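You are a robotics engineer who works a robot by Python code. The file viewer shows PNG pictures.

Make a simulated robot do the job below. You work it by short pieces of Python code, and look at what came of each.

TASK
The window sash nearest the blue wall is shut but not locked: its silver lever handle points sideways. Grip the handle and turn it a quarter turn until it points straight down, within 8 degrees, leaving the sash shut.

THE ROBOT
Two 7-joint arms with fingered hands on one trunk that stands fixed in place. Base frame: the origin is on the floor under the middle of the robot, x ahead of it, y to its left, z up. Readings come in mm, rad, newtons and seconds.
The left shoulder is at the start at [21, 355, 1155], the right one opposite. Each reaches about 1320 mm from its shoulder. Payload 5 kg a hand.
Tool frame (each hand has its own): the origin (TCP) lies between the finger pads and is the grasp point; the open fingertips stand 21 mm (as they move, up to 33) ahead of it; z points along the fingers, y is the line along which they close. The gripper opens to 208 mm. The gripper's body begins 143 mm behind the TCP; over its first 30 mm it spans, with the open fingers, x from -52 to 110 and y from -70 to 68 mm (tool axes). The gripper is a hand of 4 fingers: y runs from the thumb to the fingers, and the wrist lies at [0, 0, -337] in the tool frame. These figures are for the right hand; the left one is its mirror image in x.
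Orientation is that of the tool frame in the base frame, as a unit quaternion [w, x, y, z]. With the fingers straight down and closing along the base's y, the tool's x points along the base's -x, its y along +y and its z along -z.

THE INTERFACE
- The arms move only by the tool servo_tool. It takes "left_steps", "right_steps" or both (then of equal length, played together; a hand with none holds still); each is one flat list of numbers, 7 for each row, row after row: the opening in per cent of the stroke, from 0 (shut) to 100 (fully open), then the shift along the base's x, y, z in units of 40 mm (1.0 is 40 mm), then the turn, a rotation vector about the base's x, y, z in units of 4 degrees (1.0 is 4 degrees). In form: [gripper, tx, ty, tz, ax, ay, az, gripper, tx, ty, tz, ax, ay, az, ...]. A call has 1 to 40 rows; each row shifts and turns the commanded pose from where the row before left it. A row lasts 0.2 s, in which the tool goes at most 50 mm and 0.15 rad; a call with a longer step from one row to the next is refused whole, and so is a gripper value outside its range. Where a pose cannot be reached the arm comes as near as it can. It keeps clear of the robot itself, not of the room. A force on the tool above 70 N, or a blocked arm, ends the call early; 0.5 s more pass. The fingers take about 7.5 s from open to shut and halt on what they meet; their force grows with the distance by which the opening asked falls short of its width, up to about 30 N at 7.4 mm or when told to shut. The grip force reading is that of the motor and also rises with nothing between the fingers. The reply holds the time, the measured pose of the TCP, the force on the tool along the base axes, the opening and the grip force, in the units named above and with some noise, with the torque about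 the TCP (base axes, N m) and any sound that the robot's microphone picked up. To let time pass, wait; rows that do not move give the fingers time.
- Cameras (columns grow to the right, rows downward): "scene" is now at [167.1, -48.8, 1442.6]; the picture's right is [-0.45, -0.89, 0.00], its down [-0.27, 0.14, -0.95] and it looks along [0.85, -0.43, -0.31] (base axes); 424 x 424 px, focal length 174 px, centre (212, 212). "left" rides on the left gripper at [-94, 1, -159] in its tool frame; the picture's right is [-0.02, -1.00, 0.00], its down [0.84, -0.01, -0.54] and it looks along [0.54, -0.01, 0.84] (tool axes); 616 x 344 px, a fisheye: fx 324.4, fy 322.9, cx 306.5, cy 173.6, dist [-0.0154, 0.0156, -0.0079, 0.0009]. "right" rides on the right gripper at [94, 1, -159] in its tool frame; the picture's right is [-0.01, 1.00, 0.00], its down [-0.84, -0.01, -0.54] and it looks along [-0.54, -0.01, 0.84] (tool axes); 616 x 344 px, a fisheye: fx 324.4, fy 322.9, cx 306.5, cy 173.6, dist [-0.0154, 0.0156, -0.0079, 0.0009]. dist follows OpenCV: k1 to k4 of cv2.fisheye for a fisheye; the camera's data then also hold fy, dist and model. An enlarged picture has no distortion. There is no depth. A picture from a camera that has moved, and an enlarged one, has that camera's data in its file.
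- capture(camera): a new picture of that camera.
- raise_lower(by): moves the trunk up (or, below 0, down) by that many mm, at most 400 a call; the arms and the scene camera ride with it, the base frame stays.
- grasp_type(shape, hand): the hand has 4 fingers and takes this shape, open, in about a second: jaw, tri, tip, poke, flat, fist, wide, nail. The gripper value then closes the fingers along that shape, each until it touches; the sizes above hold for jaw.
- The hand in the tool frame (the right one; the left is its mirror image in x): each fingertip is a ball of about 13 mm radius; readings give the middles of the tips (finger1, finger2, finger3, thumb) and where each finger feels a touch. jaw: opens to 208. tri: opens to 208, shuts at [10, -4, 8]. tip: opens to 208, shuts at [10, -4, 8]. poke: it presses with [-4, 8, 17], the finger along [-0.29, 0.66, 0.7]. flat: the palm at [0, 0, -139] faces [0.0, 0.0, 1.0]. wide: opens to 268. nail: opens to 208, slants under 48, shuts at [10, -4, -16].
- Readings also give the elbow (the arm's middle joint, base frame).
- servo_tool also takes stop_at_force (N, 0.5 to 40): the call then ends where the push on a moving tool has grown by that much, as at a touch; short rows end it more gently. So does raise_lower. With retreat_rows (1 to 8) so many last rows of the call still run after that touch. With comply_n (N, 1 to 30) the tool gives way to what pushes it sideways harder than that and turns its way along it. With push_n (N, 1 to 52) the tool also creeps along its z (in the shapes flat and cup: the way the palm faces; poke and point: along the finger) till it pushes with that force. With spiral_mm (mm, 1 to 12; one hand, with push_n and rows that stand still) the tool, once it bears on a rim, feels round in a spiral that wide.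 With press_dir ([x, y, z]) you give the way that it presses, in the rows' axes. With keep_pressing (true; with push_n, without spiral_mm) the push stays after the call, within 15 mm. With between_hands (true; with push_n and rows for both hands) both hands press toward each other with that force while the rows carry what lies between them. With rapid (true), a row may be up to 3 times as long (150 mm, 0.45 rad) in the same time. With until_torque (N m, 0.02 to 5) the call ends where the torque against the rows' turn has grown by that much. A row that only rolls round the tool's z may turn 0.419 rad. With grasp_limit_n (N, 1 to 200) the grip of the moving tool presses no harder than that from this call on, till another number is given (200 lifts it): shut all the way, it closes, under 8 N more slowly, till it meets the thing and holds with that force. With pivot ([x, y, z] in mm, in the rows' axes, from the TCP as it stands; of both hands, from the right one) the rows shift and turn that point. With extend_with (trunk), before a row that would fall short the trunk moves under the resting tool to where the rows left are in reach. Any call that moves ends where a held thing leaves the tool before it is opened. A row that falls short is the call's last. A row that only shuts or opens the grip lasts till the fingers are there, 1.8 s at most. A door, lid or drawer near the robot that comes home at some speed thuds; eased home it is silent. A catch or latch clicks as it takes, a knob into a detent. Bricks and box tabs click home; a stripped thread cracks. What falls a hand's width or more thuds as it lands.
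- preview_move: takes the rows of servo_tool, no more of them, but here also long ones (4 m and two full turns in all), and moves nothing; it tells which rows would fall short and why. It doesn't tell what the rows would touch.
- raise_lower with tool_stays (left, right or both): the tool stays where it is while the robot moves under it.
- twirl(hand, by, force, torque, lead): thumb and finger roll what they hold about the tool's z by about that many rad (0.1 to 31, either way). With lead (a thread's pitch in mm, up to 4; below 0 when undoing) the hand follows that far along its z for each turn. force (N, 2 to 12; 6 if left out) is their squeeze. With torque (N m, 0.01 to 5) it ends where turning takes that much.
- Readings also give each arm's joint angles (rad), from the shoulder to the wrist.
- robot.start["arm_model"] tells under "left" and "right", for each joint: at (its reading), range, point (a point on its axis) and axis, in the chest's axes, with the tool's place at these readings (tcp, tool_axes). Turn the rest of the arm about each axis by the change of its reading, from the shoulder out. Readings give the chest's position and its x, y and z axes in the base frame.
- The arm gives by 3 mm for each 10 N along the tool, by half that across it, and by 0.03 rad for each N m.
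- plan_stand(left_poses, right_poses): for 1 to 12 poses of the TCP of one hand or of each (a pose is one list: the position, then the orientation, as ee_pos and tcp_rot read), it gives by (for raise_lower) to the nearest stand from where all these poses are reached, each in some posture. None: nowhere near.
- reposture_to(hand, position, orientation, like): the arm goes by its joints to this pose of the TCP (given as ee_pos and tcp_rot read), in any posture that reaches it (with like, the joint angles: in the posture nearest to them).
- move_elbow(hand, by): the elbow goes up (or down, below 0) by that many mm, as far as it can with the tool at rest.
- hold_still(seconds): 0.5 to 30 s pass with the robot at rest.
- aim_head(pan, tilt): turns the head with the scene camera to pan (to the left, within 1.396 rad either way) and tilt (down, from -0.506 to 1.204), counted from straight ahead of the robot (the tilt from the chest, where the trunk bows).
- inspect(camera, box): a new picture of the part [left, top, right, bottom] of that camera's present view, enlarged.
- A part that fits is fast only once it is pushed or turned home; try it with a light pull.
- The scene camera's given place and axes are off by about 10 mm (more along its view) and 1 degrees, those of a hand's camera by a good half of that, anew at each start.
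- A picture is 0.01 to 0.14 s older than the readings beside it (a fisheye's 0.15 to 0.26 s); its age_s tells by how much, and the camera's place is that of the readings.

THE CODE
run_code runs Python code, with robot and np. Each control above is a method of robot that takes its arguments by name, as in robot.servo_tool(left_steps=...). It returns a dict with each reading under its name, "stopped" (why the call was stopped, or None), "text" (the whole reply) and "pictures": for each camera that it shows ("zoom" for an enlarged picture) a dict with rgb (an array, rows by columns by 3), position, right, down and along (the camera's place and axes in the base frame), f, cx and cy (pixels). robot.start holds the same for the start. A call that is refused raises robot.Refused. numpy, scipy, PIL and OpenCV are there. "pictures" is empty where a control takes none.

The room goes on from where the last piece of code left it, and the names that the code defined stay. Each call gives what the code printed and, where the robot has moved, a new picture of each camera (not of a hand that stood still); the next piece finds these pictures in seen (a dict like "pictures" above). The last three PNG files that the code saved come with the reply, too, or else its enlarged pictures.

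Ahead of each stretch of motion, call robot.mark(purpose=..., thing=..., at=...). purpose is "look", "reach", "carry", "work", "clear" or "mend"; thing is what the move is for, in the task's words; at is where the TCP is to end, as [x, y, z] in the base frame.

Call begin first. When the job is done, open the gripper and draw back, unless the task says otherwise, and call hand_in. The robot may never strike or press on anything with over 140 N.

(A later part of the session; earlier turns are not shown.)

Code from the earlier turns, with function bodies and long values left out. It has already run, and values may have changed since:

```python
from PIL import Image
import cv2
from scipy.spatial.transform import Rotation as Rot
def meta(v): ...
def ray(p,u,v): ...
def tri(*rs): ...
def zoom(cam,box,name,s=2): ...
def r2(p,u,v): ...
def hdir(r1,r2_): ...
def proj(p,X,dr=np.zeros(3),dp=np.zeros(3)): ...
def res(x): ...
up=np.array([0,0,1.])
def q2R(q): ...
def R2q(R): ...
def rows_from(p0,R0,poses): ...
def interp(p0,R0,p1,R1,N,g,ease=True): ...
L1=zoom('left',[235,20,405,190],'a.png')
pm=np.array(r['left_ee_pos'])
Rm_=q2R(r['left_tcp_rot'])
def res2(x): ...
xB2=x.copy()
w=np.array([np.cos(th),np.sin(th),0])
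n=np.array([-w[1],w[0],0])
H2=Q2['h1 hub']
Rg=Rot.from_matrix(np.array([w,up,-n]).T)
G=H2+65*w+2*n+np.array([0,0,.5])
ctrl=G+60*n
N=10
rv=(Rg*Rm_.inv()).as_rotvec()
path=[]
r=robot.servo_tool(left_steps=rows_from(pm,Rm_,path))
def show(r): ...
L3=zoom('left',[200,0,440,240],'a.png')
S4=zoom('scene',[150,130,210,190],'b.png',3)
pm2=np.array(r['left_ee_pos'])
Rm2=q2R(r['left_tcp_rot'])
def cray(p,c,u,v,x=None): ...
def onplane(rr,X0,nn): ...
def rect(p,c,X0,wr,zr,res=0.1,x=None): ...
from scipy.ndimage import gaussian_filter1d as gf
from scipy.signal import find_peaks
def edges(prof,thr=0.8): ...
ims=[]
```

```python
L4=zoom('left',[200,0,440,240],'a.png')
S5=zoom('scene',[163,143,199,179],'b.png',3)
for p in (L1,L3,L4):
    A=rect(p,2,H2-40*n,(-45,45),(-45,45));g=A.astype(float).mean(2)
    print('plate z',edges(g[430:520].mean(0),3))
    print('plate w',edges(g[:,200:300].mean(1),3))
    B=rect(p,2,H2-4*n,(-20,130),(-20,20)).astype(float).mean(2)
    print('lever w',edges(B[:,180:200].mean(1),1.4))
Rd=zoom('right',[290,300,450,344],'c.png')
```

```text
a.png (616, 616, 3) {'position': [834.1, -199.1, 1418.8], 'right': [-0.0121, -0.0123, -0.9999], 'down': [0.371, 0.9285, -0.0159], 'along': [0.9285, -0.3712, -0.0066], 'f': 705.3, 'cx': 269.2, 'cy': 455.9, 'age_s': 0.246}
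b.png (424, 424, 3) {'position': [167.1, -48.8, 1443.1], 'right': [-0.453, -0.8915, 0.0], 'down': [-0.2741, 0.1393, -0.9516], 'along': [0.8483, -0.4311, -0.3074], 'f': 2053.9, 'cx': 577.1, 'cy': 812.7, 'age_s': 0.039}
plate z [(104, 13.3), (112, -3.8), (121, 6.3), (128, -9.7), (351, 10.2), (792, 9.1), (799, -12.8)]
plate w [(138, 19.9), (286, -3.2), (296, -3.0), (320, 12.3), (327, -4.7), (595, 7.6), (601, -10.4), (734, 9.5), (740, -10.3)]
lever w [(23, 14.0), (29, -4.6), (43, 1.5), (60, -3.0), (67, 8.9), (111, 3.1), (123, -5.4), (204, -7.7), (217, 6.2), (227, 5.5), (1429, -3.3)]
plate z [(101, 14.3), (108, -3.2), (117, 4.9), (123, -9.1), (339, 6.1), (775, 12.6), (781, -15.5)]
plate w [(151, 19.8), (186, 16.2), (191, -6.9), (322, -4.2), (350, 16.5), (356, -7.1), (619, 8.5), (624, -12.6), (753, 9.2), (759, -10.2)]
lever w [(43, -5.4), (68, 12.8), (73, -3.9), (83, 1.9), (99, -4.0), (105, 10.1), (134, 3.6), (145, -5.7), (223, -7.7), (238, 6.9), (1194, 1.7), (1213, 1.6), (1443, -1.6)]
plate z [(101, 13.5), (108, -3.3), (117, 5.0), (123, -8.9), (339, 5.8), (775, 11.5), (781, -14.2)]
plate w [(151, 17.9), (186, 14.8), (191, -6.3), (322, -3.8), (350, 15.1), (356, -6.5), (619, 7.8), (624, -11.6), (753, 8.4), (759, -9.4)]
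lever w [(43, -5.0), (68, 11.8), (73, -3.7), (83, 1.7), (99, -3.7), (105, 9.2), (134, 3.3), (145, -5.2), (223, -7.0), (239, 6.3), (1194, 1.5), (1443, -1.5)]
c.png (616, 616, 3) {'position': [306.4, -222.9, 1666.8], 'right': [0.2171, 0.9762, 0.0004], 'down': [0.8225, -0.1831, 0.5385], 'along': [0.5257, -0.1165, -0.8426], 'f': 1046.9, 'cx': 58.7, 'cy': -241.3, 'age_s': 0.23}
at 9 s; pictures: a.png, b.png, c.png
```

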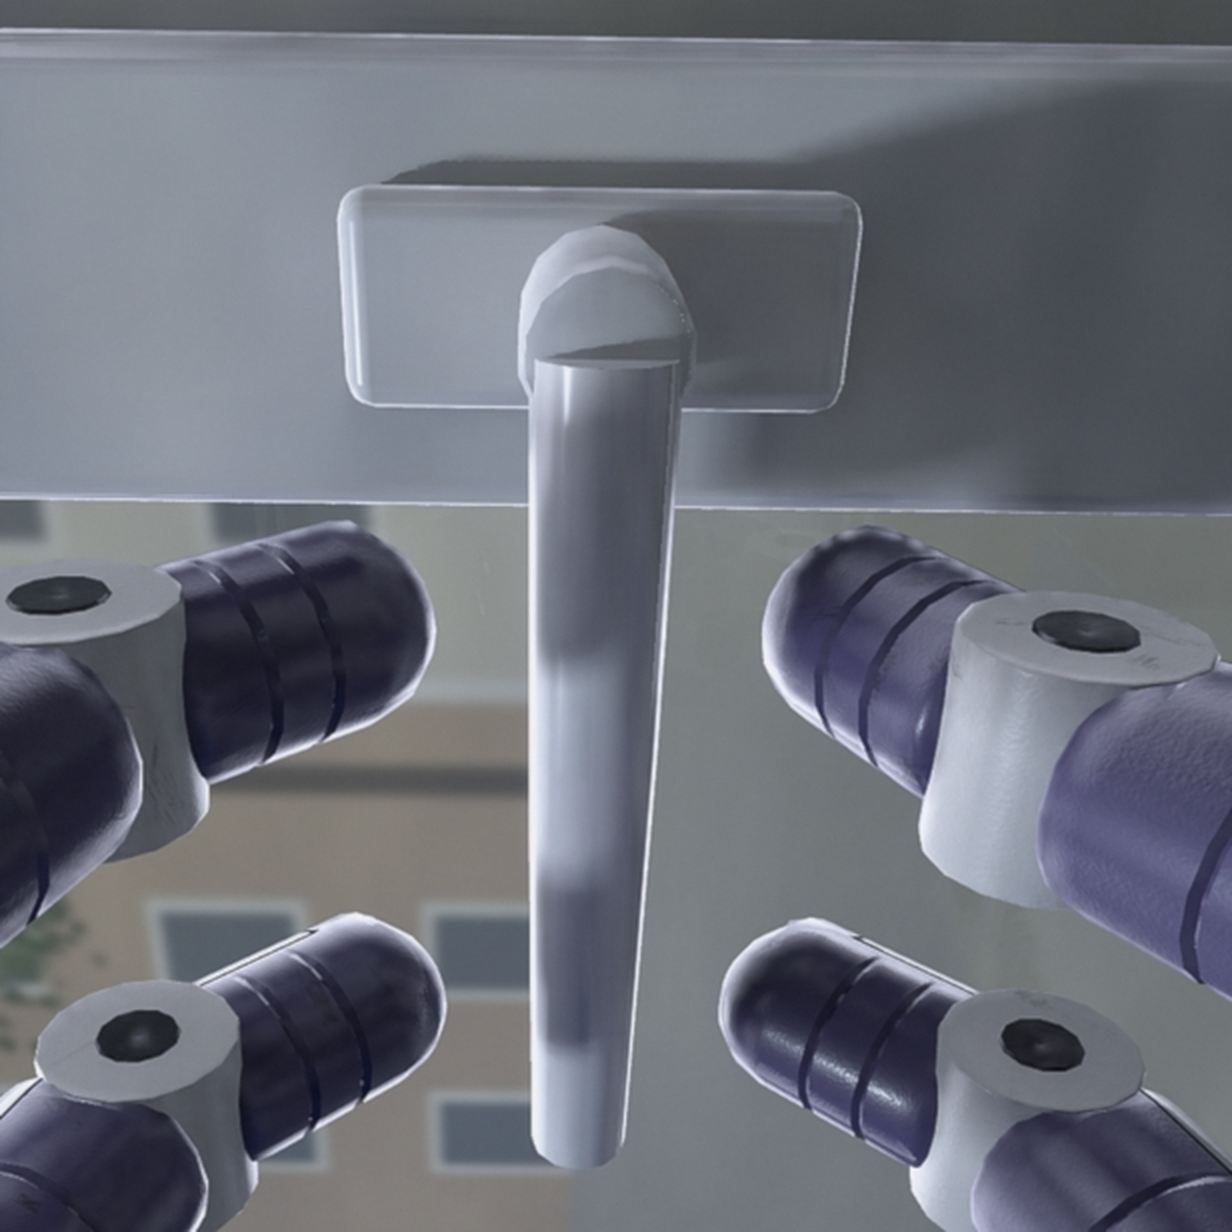

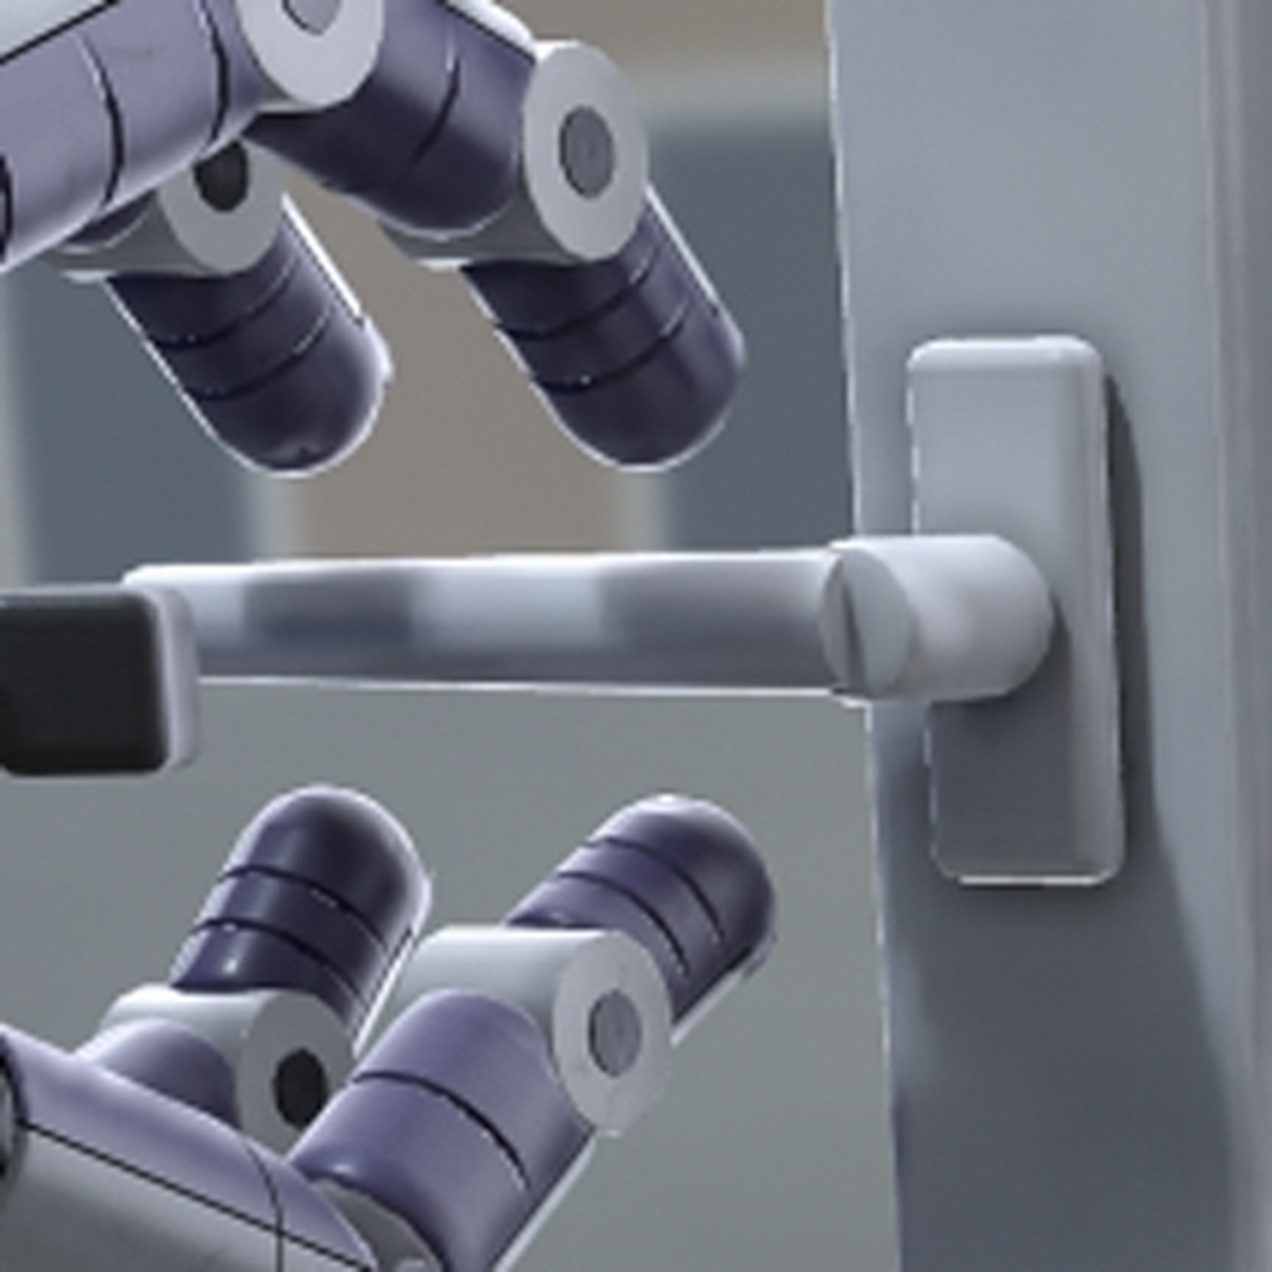

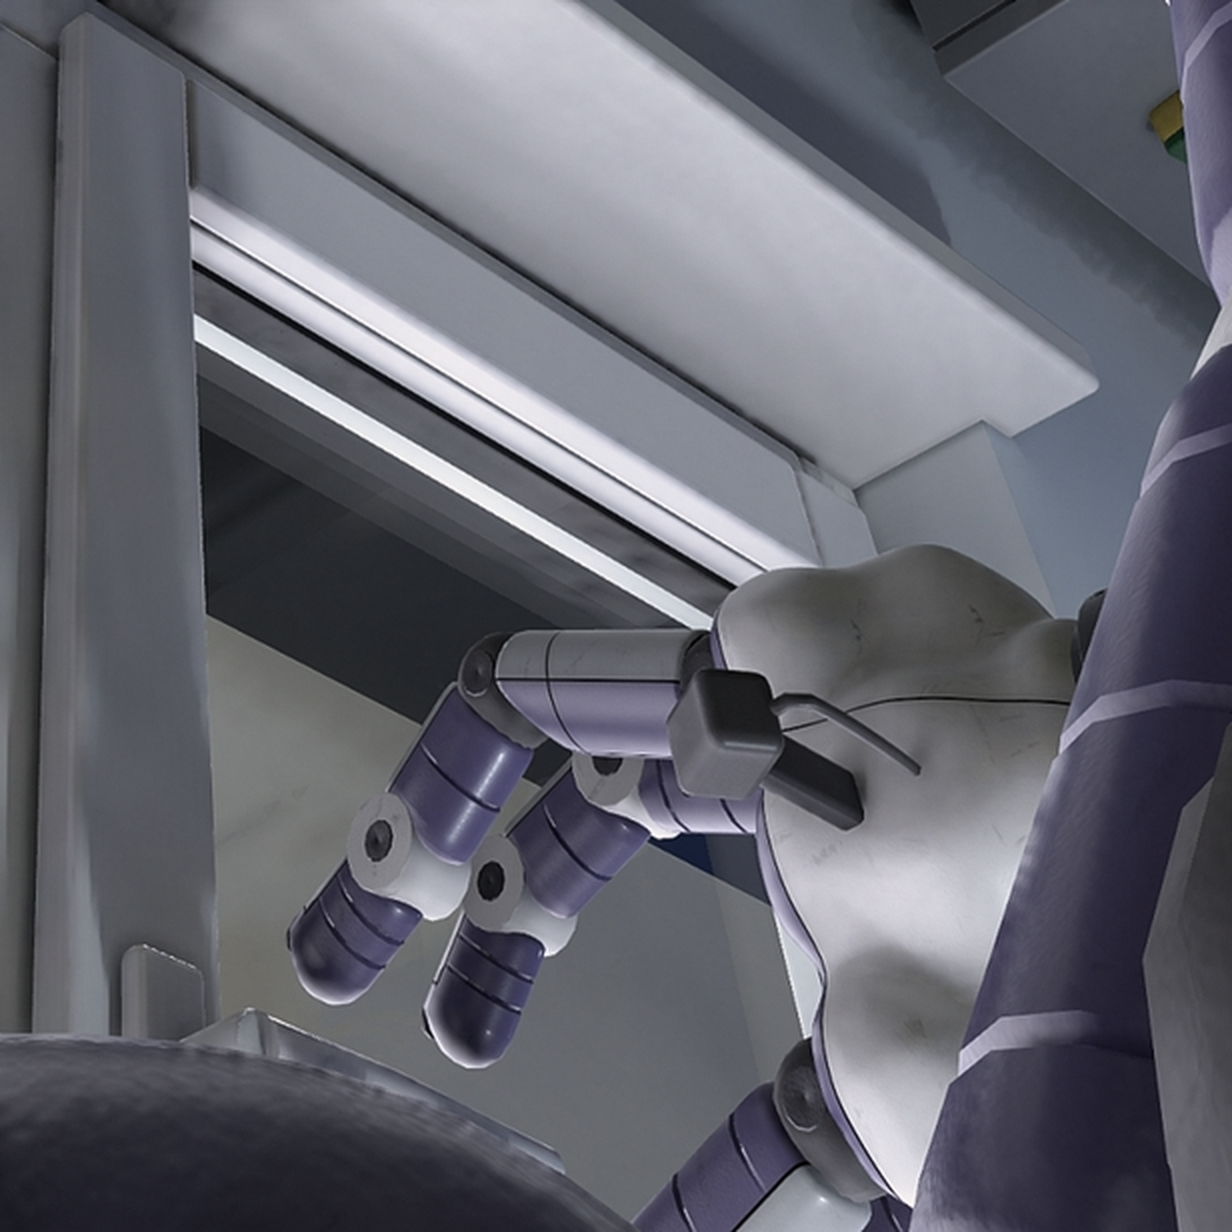

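```python
robot.mark(purpose='reach',thing='silver lever handle',at=(pm2-3*n).round(1).tolist())
d=(-3*n+np.array([0,0,.6]))/40/2
rows=[16,*d,0,0,0, 12,*d,0,0,0, 0,0,0,0,0,0,0, 0,0,0,0,0,0,0, 0,0,0,0,0,0,0]
r=robot.servo_tool(left_steps=[float(v) for v in rows]);show(r)
L5=zoom('left',[200,0,440,240],'a.png')
S6=zoom('scene',[163,143,199,179],'b.png',2)
for p in (L5,):
    A=rect(p,2,H2-40*n,(-45,45),(-45,45));g=A.astype(float).mean(2)
    print('plate z',edges(g[430:520].mean(0),3))
    print('plate w',edges(g[:,200:300].mean(1),3))
    B=rect(p,2,H2-4*n,(-20,130),(-20,20)).astype(float).mean(2)
    print('lever w',edges(B[:,180:200].mean(1),1.4))
```

```text
time_s: 10.7
left_ee_pos: [1006.5, -276.5, 1418.5]
left_tcp_rot: [0.675, 0.671, 0.217, 0.217]
left_ft_force: [1.6, -1.0, 0.7]
left_mean force: [1.37, -0.9, -0.09]
left_torque: [-0.02, 0.07, -0.02]
left_finger_gap: 20.6
left_grip_force: 30.0
left_shape: jaw
left_fingertips: [[-29.3, 17.3, 6.8], [28.5, 18.4, 5.9], [29.3, -17.7, 5.8], [-28.6, -18.3, 6.3]]
left_touch: [[-28.6, 8.0, 5.1], [29.8, 8.0, 5.2], [28.8, -9.3, 5.6], [-29.0, -9.4, 5.1]]
left_joint angles: [2.093, 0.009, -1.993, 0.955, -2.452, -0.117, -1.604]
left_elbow: [471.8, 323.5, 1394.9]
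left joints allow a turn about the tool's z of: [1.745, -5.061] 
stopped None
a.png (616, 616, 3) {'position': [835.8, -201.0, 1421.1], 'right': [-0.0116, -0.0111, -0.9999], 'down': [0.3709, 0.9286, -0.0146], 'along': [0.9286, -0.371, -0.0068], 'f': 705.3, 'cx': 269.2, 'cy': 455.9, 'age_s': 0.249}
b.png (424, 424, 3) {'position': [167.3, -48.8, 1443.0], 'right': [-0.453, -0.8915, 0.0], 'down': [-0.2742, 0.1393, -0.9515], 'along': [0.8483, -0.4311, -0.3075], 'f': 2053.9, 'cx': 577.1, 'cy': 812.7, 'age_s': 0.043}
plate z [(77, 14.1), (84, -3.3), (93, 5.4), (99, -9.3), (320, 6.8), (767, 12.7), (773, -15.6)]
plate w [(154, 18.9), (174, 16.6), (179, -7.7), (311, -5.3), (341, 14.9), (347, -5.6), (617, 8.9), (622, -12.4), (753, 9.1), (758, -9.6), (801, -6.5)]
lever w [(35, -5.2), (61, 15.9), (67, -7.3), (76, 1.5), (89, -4.6), (103, 8.8), (133, 3.5), (142, -4.5), (220, -7.1), (238, 8.4), (249, -1.4), (1253, 1.5)]
at 11 s; pictures: scene, left, a.png, b.png
```

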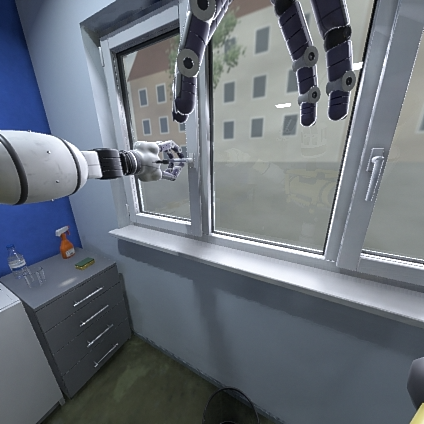

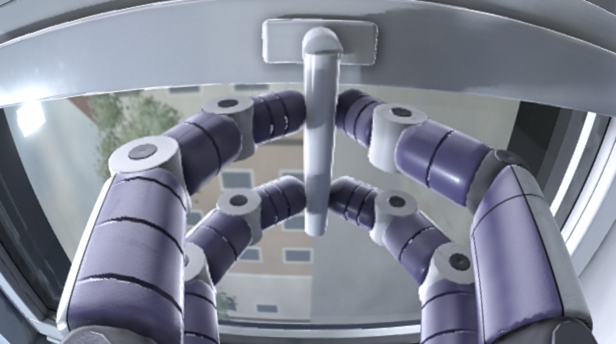

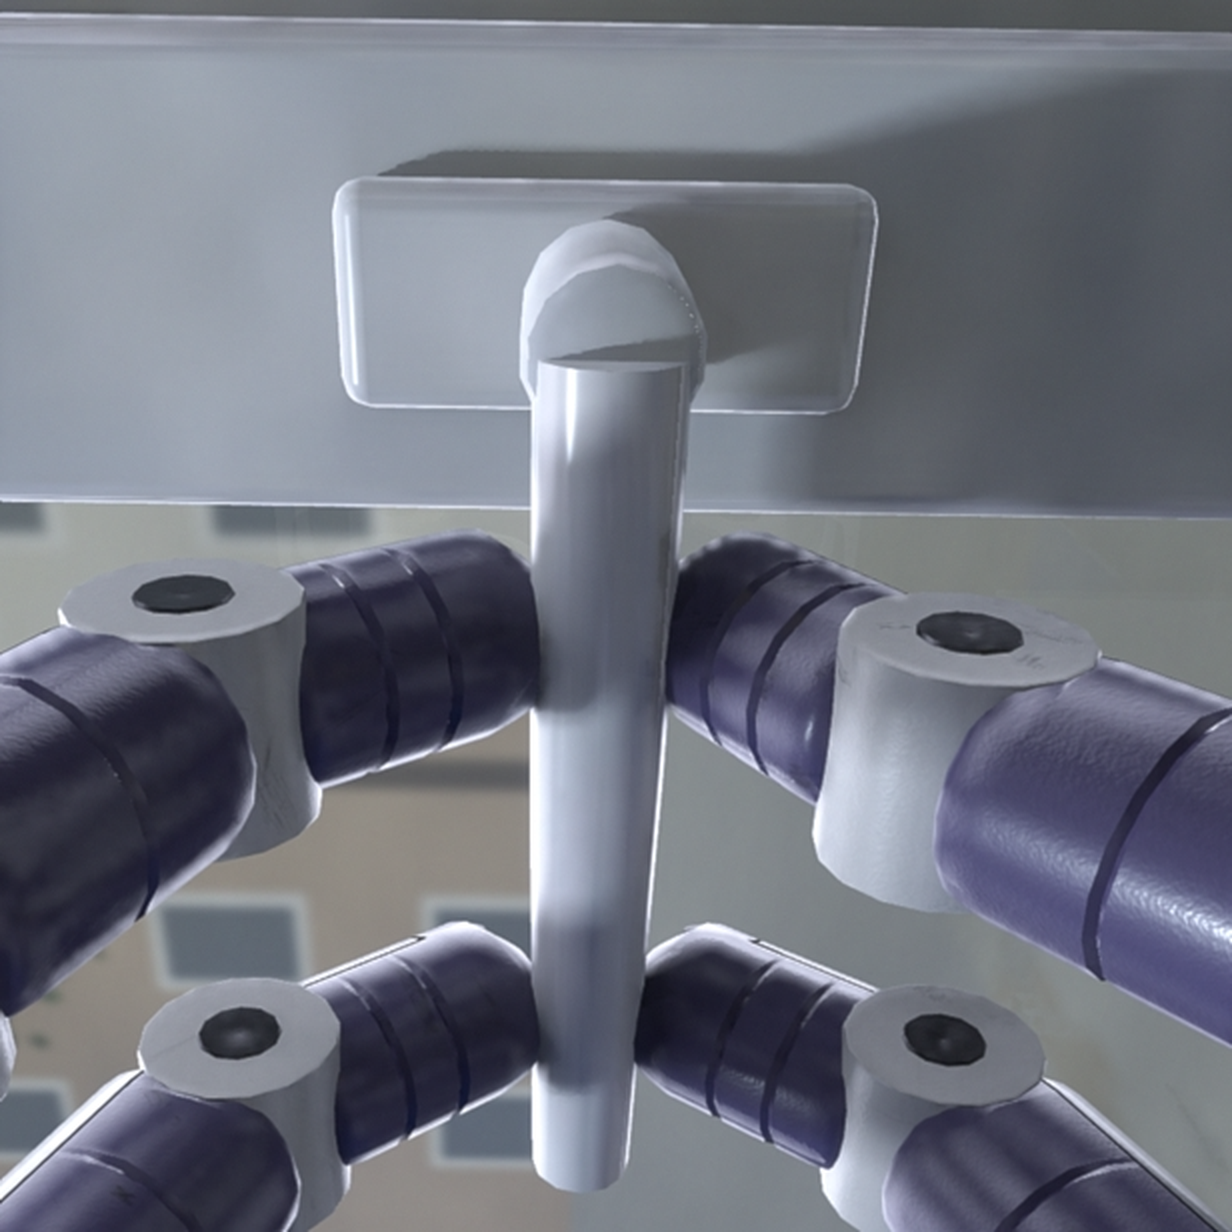

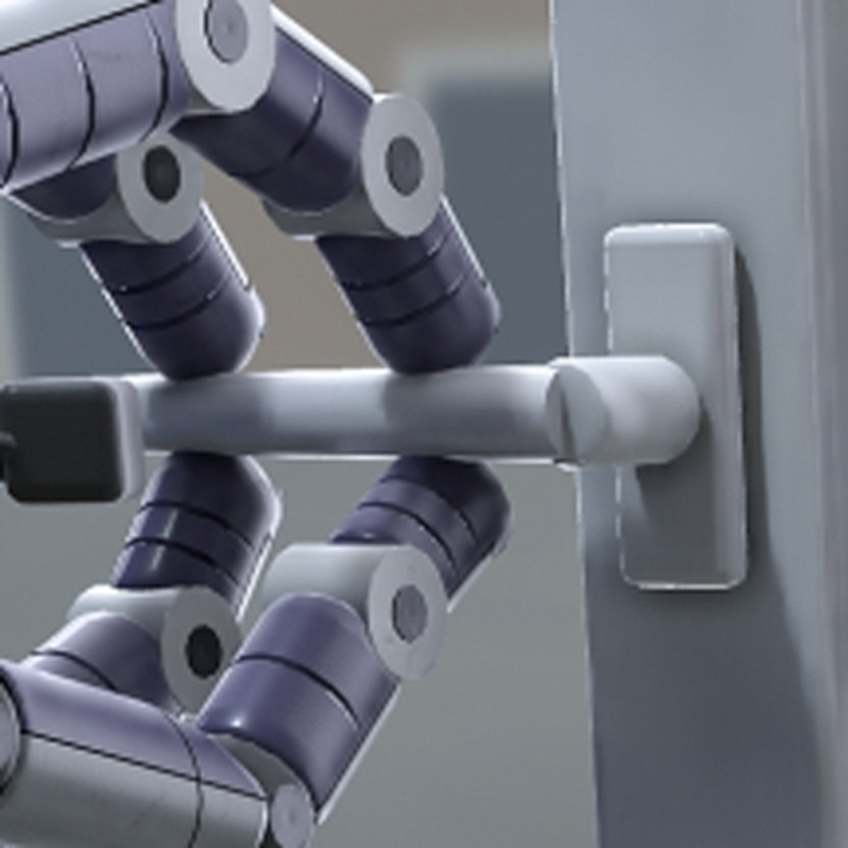

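```python
pm3=np.array(r['left_ee_pos']);Rm3=q2R(r['left_tcp_rot'])
piv=-63*w+np.array([0,0,-.5])
Hax=pm3+piv
end=Hax+Rot.from_rotvec(np.pi/2*n).apply(-piv)-1.5*n
robot.mark(purpose='work',thing='silver lever handle',at=end.round(1).tolist())
prof=np.array([.25,.5,.75]+[1]*17+[.85,.65,.45,.25]);prof=prof/prof.sum()*90
rows=[]
for i,a in enumerate(prof):
    d=(-0.5*n if i<3 else np.zeros(3))/40
    rows+=[0,*d,*(a/4*n)]
r=robot.servo_tool(left_steps=[float(v) for v in rows],pivot=piv.tolist(),stop_at_force=40);show(r);print(end)
R4=q2R(r['left_tcp_rot']);print('turned',np.degrees((R4*Rm3.inv()).as_rotvec()@n))
L6=zoom('left',[200,0,440,240],'a.png')
S7=zoom('scene',[160,140,220,200],'b.png',2)
```

```text
time_s: 16.0
left_ee_pos: [960.4, -309.0, 1355.4]
left_tcp_rot: [0.636, 0.327, 0.627, -0.309]
left_ft_force: [8.2, 4.6, 0.7]
left_torque: [0.53, -0.76, 0.05]
left_finger_gap: 19.8
left_grip_force: 29.8
left_shape: jaw
left_fingertips: [[-29.1, 15.4, 6.1], [29.0, 20.8, 6.8], [29.1, -15.0, 6.3], [-29.6, -18.9, 7.0]]
left_touch: [[-28.5, 7.3, 4.9], [30.1, 12.7, 5.8], [29.7, -5.0, 6.2], [-29.4, -10.0, 5.6]]
left_joint angles: [1.723, 0.068, -1.377, 1.162, -2.161, 0.305, -0.974]
left_elbow: [521.8, 353.9, 1239.6]
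left joints allow a turn about the tool's z of: [3.142, -2.793] 
stopped None
[ 956.83814008 -314.47630405 1355.        ]
turned 88.27010729837716
a.png (616, 616, 3) {'position': [863.2, -181.8, 1450.2], 'right': [-0.8033, -0.5955, -0.0154], 'down': [-0.3101, 0.44, -0.8428], 'along': [0.5086, -0.6721, -0.5381], 'f': 705.3, 'cx': 269.2, 'cy': 455.9, 'age_s': 0.225}
b.png (424, 424, 3) {'position': [167.6, -48.4, 1443.0], 'right': [-0.453, -0.8915, 0.0004], 'down': [-0.2745, 0.139, -0.9515], 'along': [0.8482, -0.4312, -0.3077], 'f': 1232.4, 'cx': 367.5, 'cy': 508.8, 'age_s': 0.051}
at 16 s; pictures: scene, left, a.png, b.png
```

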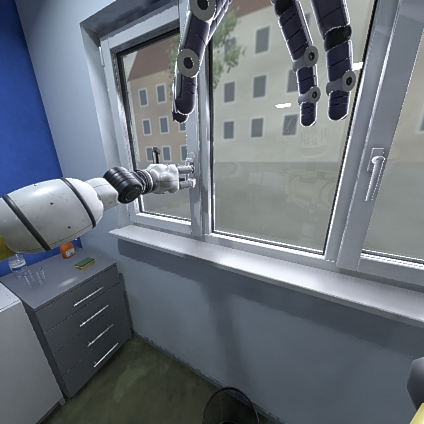

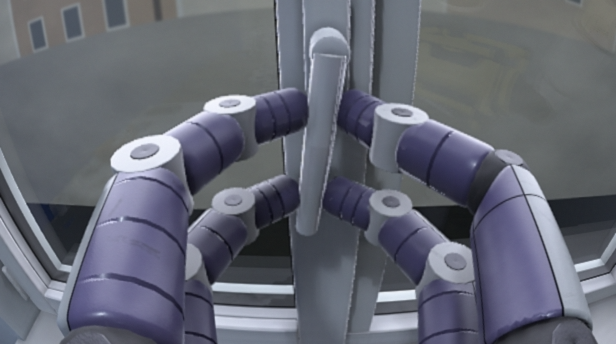

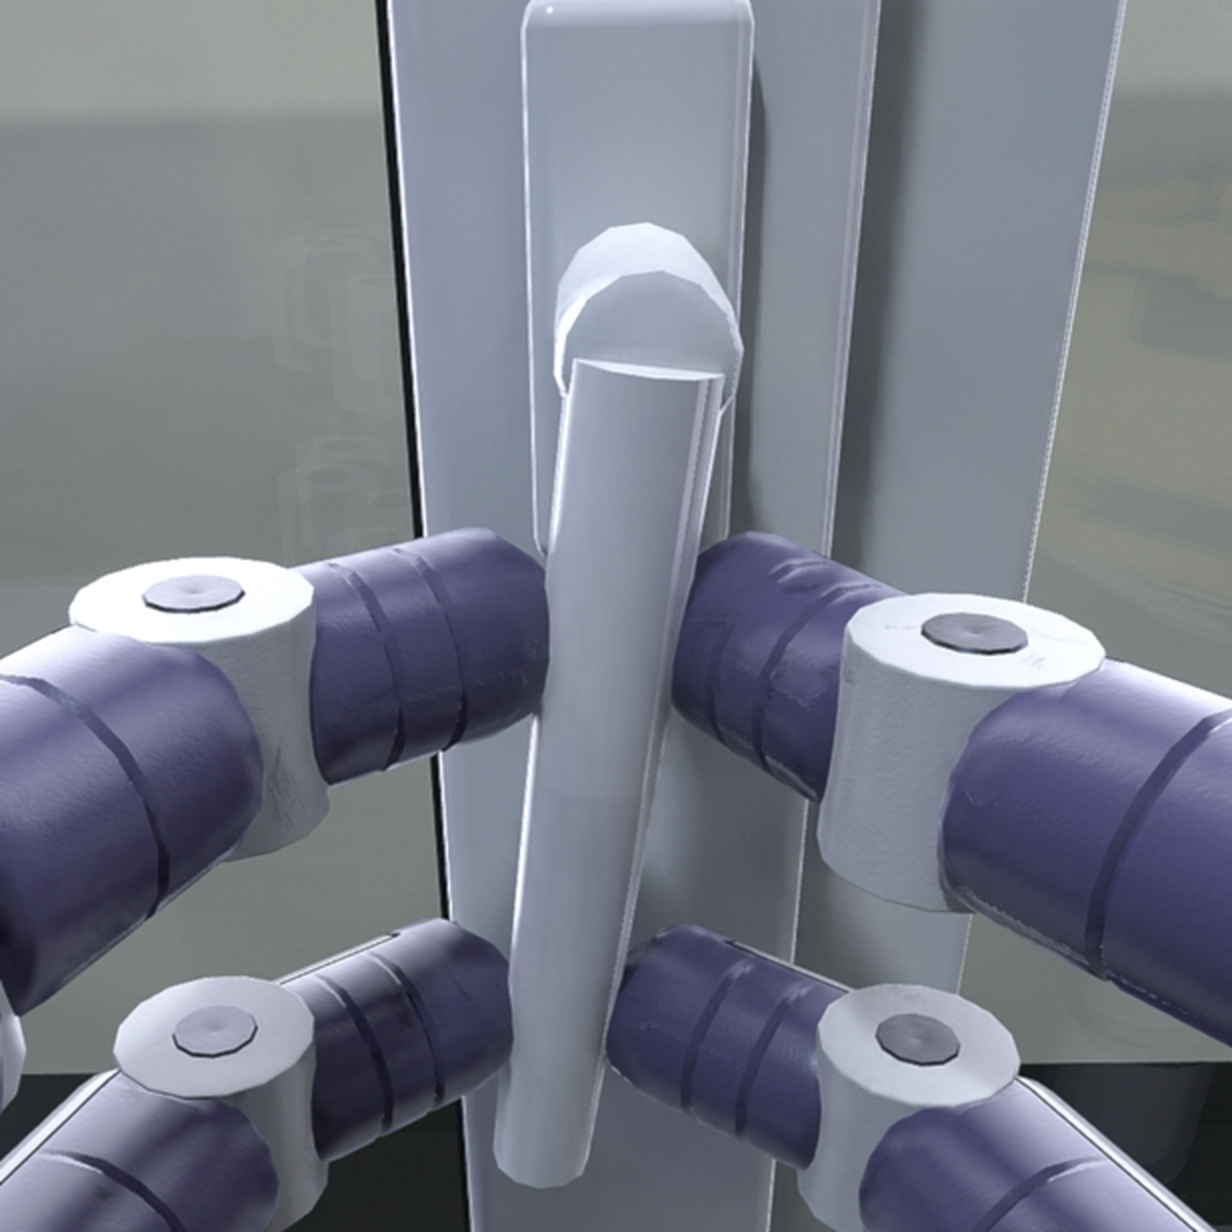

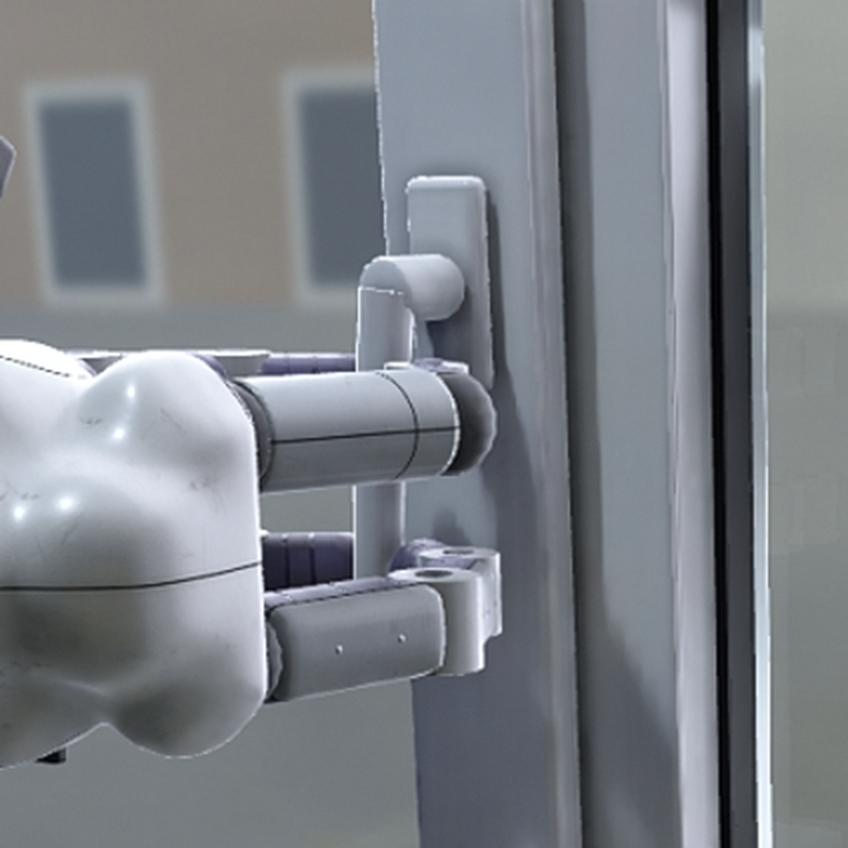

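```python
def ang(p,c,a,b,off,s=2):
    A=onplane(cray(p,c,a[0]/s,a[1]/s),H2+off*n,n);B=onplane(cray(p,c,b[0]/s,b[1]/s),H2+off*n,n);d=B-A
    return np.degrees(np.arctan2(d@w,-d[2])),A,B
la=ang(L6,2,(649,368),(540,1165),-8);st=ang(L6,2,(388,0),(469,1232),-54);st2=ang(L6,2,(881,0),(771,1232),-54)
print(la,st[0],st2[0],Hax)
rest=la[0]-(st[0]+st2[0])/2;print('rest',rest)
assert 2<rest<10
pm4=np.array(r['left_ee_pos'])
piv=Hax-pm4;piv-=n*(piv@n)
end=pm4+piv+Rot.from_rotvec(np.radians(rest)*n).apply(-piv)
robot.mark(purpose='work',thing='silver lever handle',at=end.round(1).tolist())
rows=[]
for f in (.3,.35,.25,.1,0,0): rows+=[0,0,0,0,*(rest*f/4*n)]
r=robot.servo_tool(left_steps=[float(v) for v in rows],pivot=piv.tolist(),stop_at_force=20);show(r)
R5=q2R(r['left_tcp_rot']);print('turned',np.degrees((R5*Rm3.inv()).as_rotvec()@n))
L7=zoom('left',[200,0,440,240],'a.png')
S8=zoom('scene',[160,140,220,200],'b.png',2)
```

```text
(np.float64(7.0000065535312865), array([ 952.80781927, -321.52995327, 1422.58474438]), array([ 964.64638616, -312.91918661, 1303.36070232])) -0.015867512816871557 -0.16340136040035613 [ 955.5514688  -313.55734973 1418.        ]
rest 7.0896409901399
time_s: 17.7
left_ee_pos: [954.4, -314.1, 1354.8]
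left_tcp_rot: [0.617, 0.29, 0.645, -0.346]
left_ft_force: [7.6, 4.8, 1.5]
left_mean force: [8.22, 5.07, 1.13]
left_torque: [0.57, -0.82, 0.1]
left_finger_gap: 19.9
left_grip_force: 29.8
left_shape: jaw
left_fingertips: [[-29.1, 15.4, 6.1], [29.0, 20.8, 6.8], [29.1, -15.0, 6.3], [-29.6, -18.9, 7.0]]
left_touch: [[-28.9, 6.5, 5.1], [30.2, 11.8, 6.3], [28.8, -5.3, 5.8], [-29.6, -10.4, 5.6]]
left_joint angles: [1.688, 0.059, -1.318, 1.175, -2.183, 0.344, -0.89]
left_elbow: [526.7, 349.3, 1226.5]
left joints allow a turn about the tool's z of: [3.316, -2.443]
heard: thud 
stopped None
turned 94.97399174461653
a.png (616, 616, 3) {'position': [866.7, -180.0, 1448.8], 'right': [-0.7994, -0.5918, 0.1034], 'down': [-0.3903, 0.3807, -0.8383], 'along': [0.4567, -0.7105, -0.5353], 'f': 705.3, 'cx': 269.2, 'cy': 455.9, 'age_s': 0.228}
b.png (424, 424, 3) {'position': [167.7, -48.3, 1443.0], 'right': [-0.453, -0.8915, 0.0005], 'down': [-0.2745, 0.1389, -0.9515], 'along': [0.8482, -0.4311, -0.3077], 'f': 1232.4, 'cx': 367.5, 'cy': 508.8, 'age_s': 0.054}
at 18 s; pictures: scene, left, a.png, b.png
```

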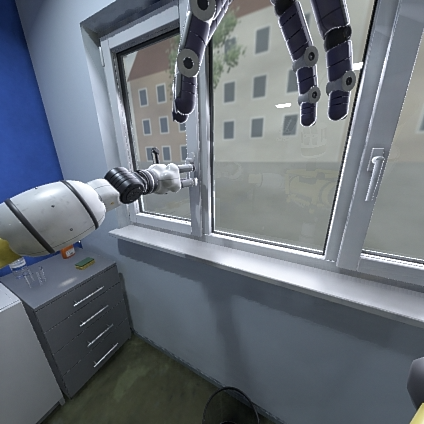

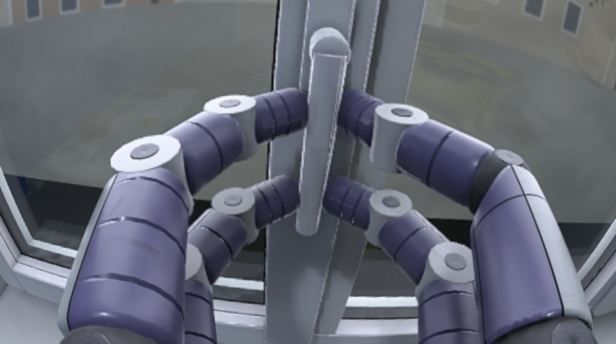

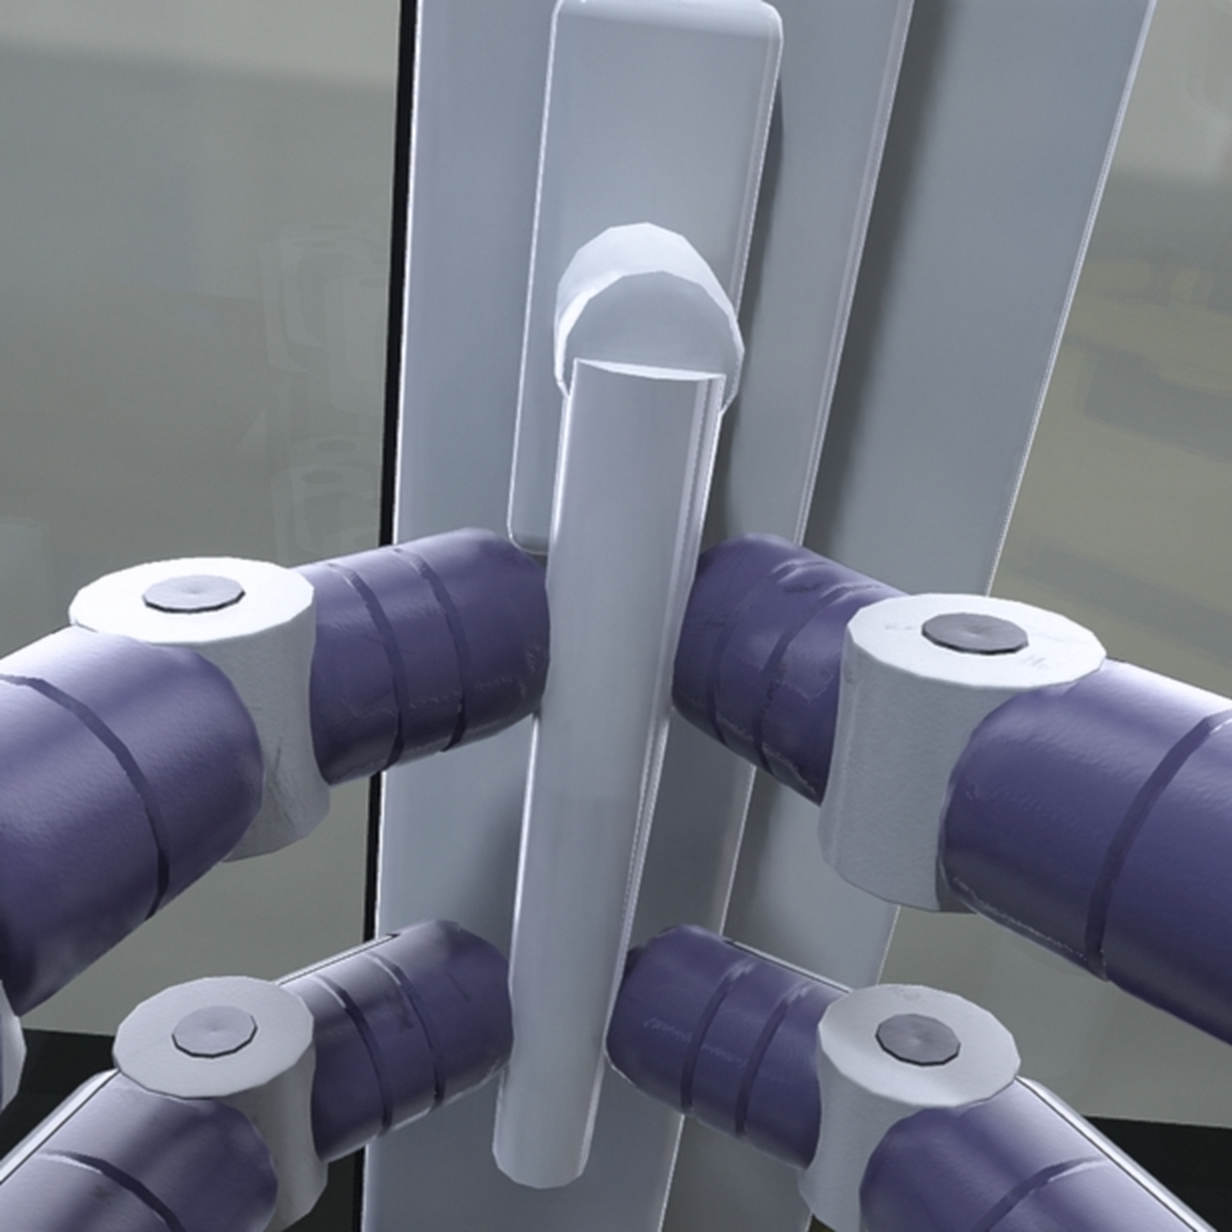

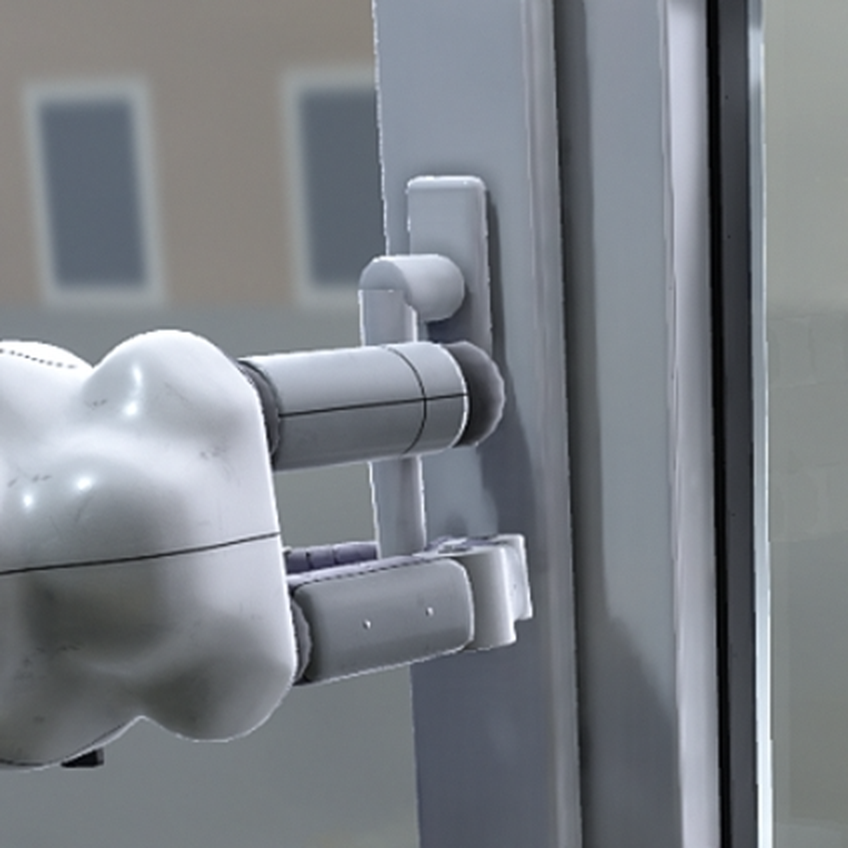

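```python
print(ang(L7,2,(650,368),(540,1165),-8)[0])
pm5=np.array(r['left_ee_pos'])
robot.mark(purpose='clear',thing='silver lever handle',at=(pm5+160*n).round(1).tolist())
rows=[26,0,0,0,0,0,0]
N=9;ts=(1-np.cos(np.pi*np.arange(N+1)/N))/2
for dt in np.diff(ts): rows+=[26 if len(rows)<21 else 45,*(160*dt*n/40),0,0,0]
r=robot.servo_tool(left_steps=[float(v) for v in rows]);show(r)
L8=zoom('left',[235,0,405,170],'a.png')
S9=zoom('scene',[150,125,220,195],'b.png',2)
S10=zoom('scene',[0,190,234,424],'c.png',2)
```

```text
0.24168288974146568
time_s: 19.8
left_ee_pos: [954.7, -312.7, 1355.2]
left_tcp_rot: [0.621, 0.296, 0.641, -0.339]
left_ft_force: [0.4, -0.4, 0.8]
left_torque: [-0.04, 0.02, -0.03]
left_finger_gap: 54.2
left_grip_force: 0.1
left_shape: jaw
left_fingertips: [[-28.8, 39.3, 7.4], [29.1, 40.3, 8.0], [28.9, -39.3, 8.0], [-29.0, -39.5, 8.4]]
left_joint angles: [1.689, 0.061, -1.323, 1.173, -2.187, 0.337, -0.901]
left_elbow: [528.7, 351.1, 1220.8]
left hand out of reach, approached as far as the arm can: row 1 (row 1: the arm can't take that pose from this posture; short by 0.0 mm and 0.052 rad)
left joints allow a turn about the tool's z of: [3.142, -2.618] 
stopped None
a.png (616, 616, 3) {'position': [865.4, -181.3, 1449.0], 'right': [-0.7997, -0.5944, 0.0844], 'down': [-0.3774, 0.3883, -0.8408], 'along': [0.467, -0.7042, -0.5348], 'f': 1009.3, 'cx': 256.9, 'cy': 627.1, 'age_s': 0.238}
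b.png (424, 424, 3) {'position': [167.1, -48.8, 1443.1], 'right': [-0.453, -0.8915, 0.0], 'down': [-0.2741, 0.1393, -0.9516], 'along': [0.8483, -0.4311, -0.3074], 'f': 1056.3, 'cx': 375.5, 'cy': 527.0, 'age_s': 0.031}
c.png (424, 424, 3) {'position': [167.1, -48.8, 1443.1], 'right': [-0.453, -0.8915, 0.0], 'down': [-0.2741, 0.1393, -0.9516], 'along': [0.8483, -0.4311, -0.3074], 'f': 316.0, 'cx': 384.1, 'cy': 39.9, 'age_s': 0.031}
at 20 s; pictures: scene, left, a.png, b.png, c.png
```

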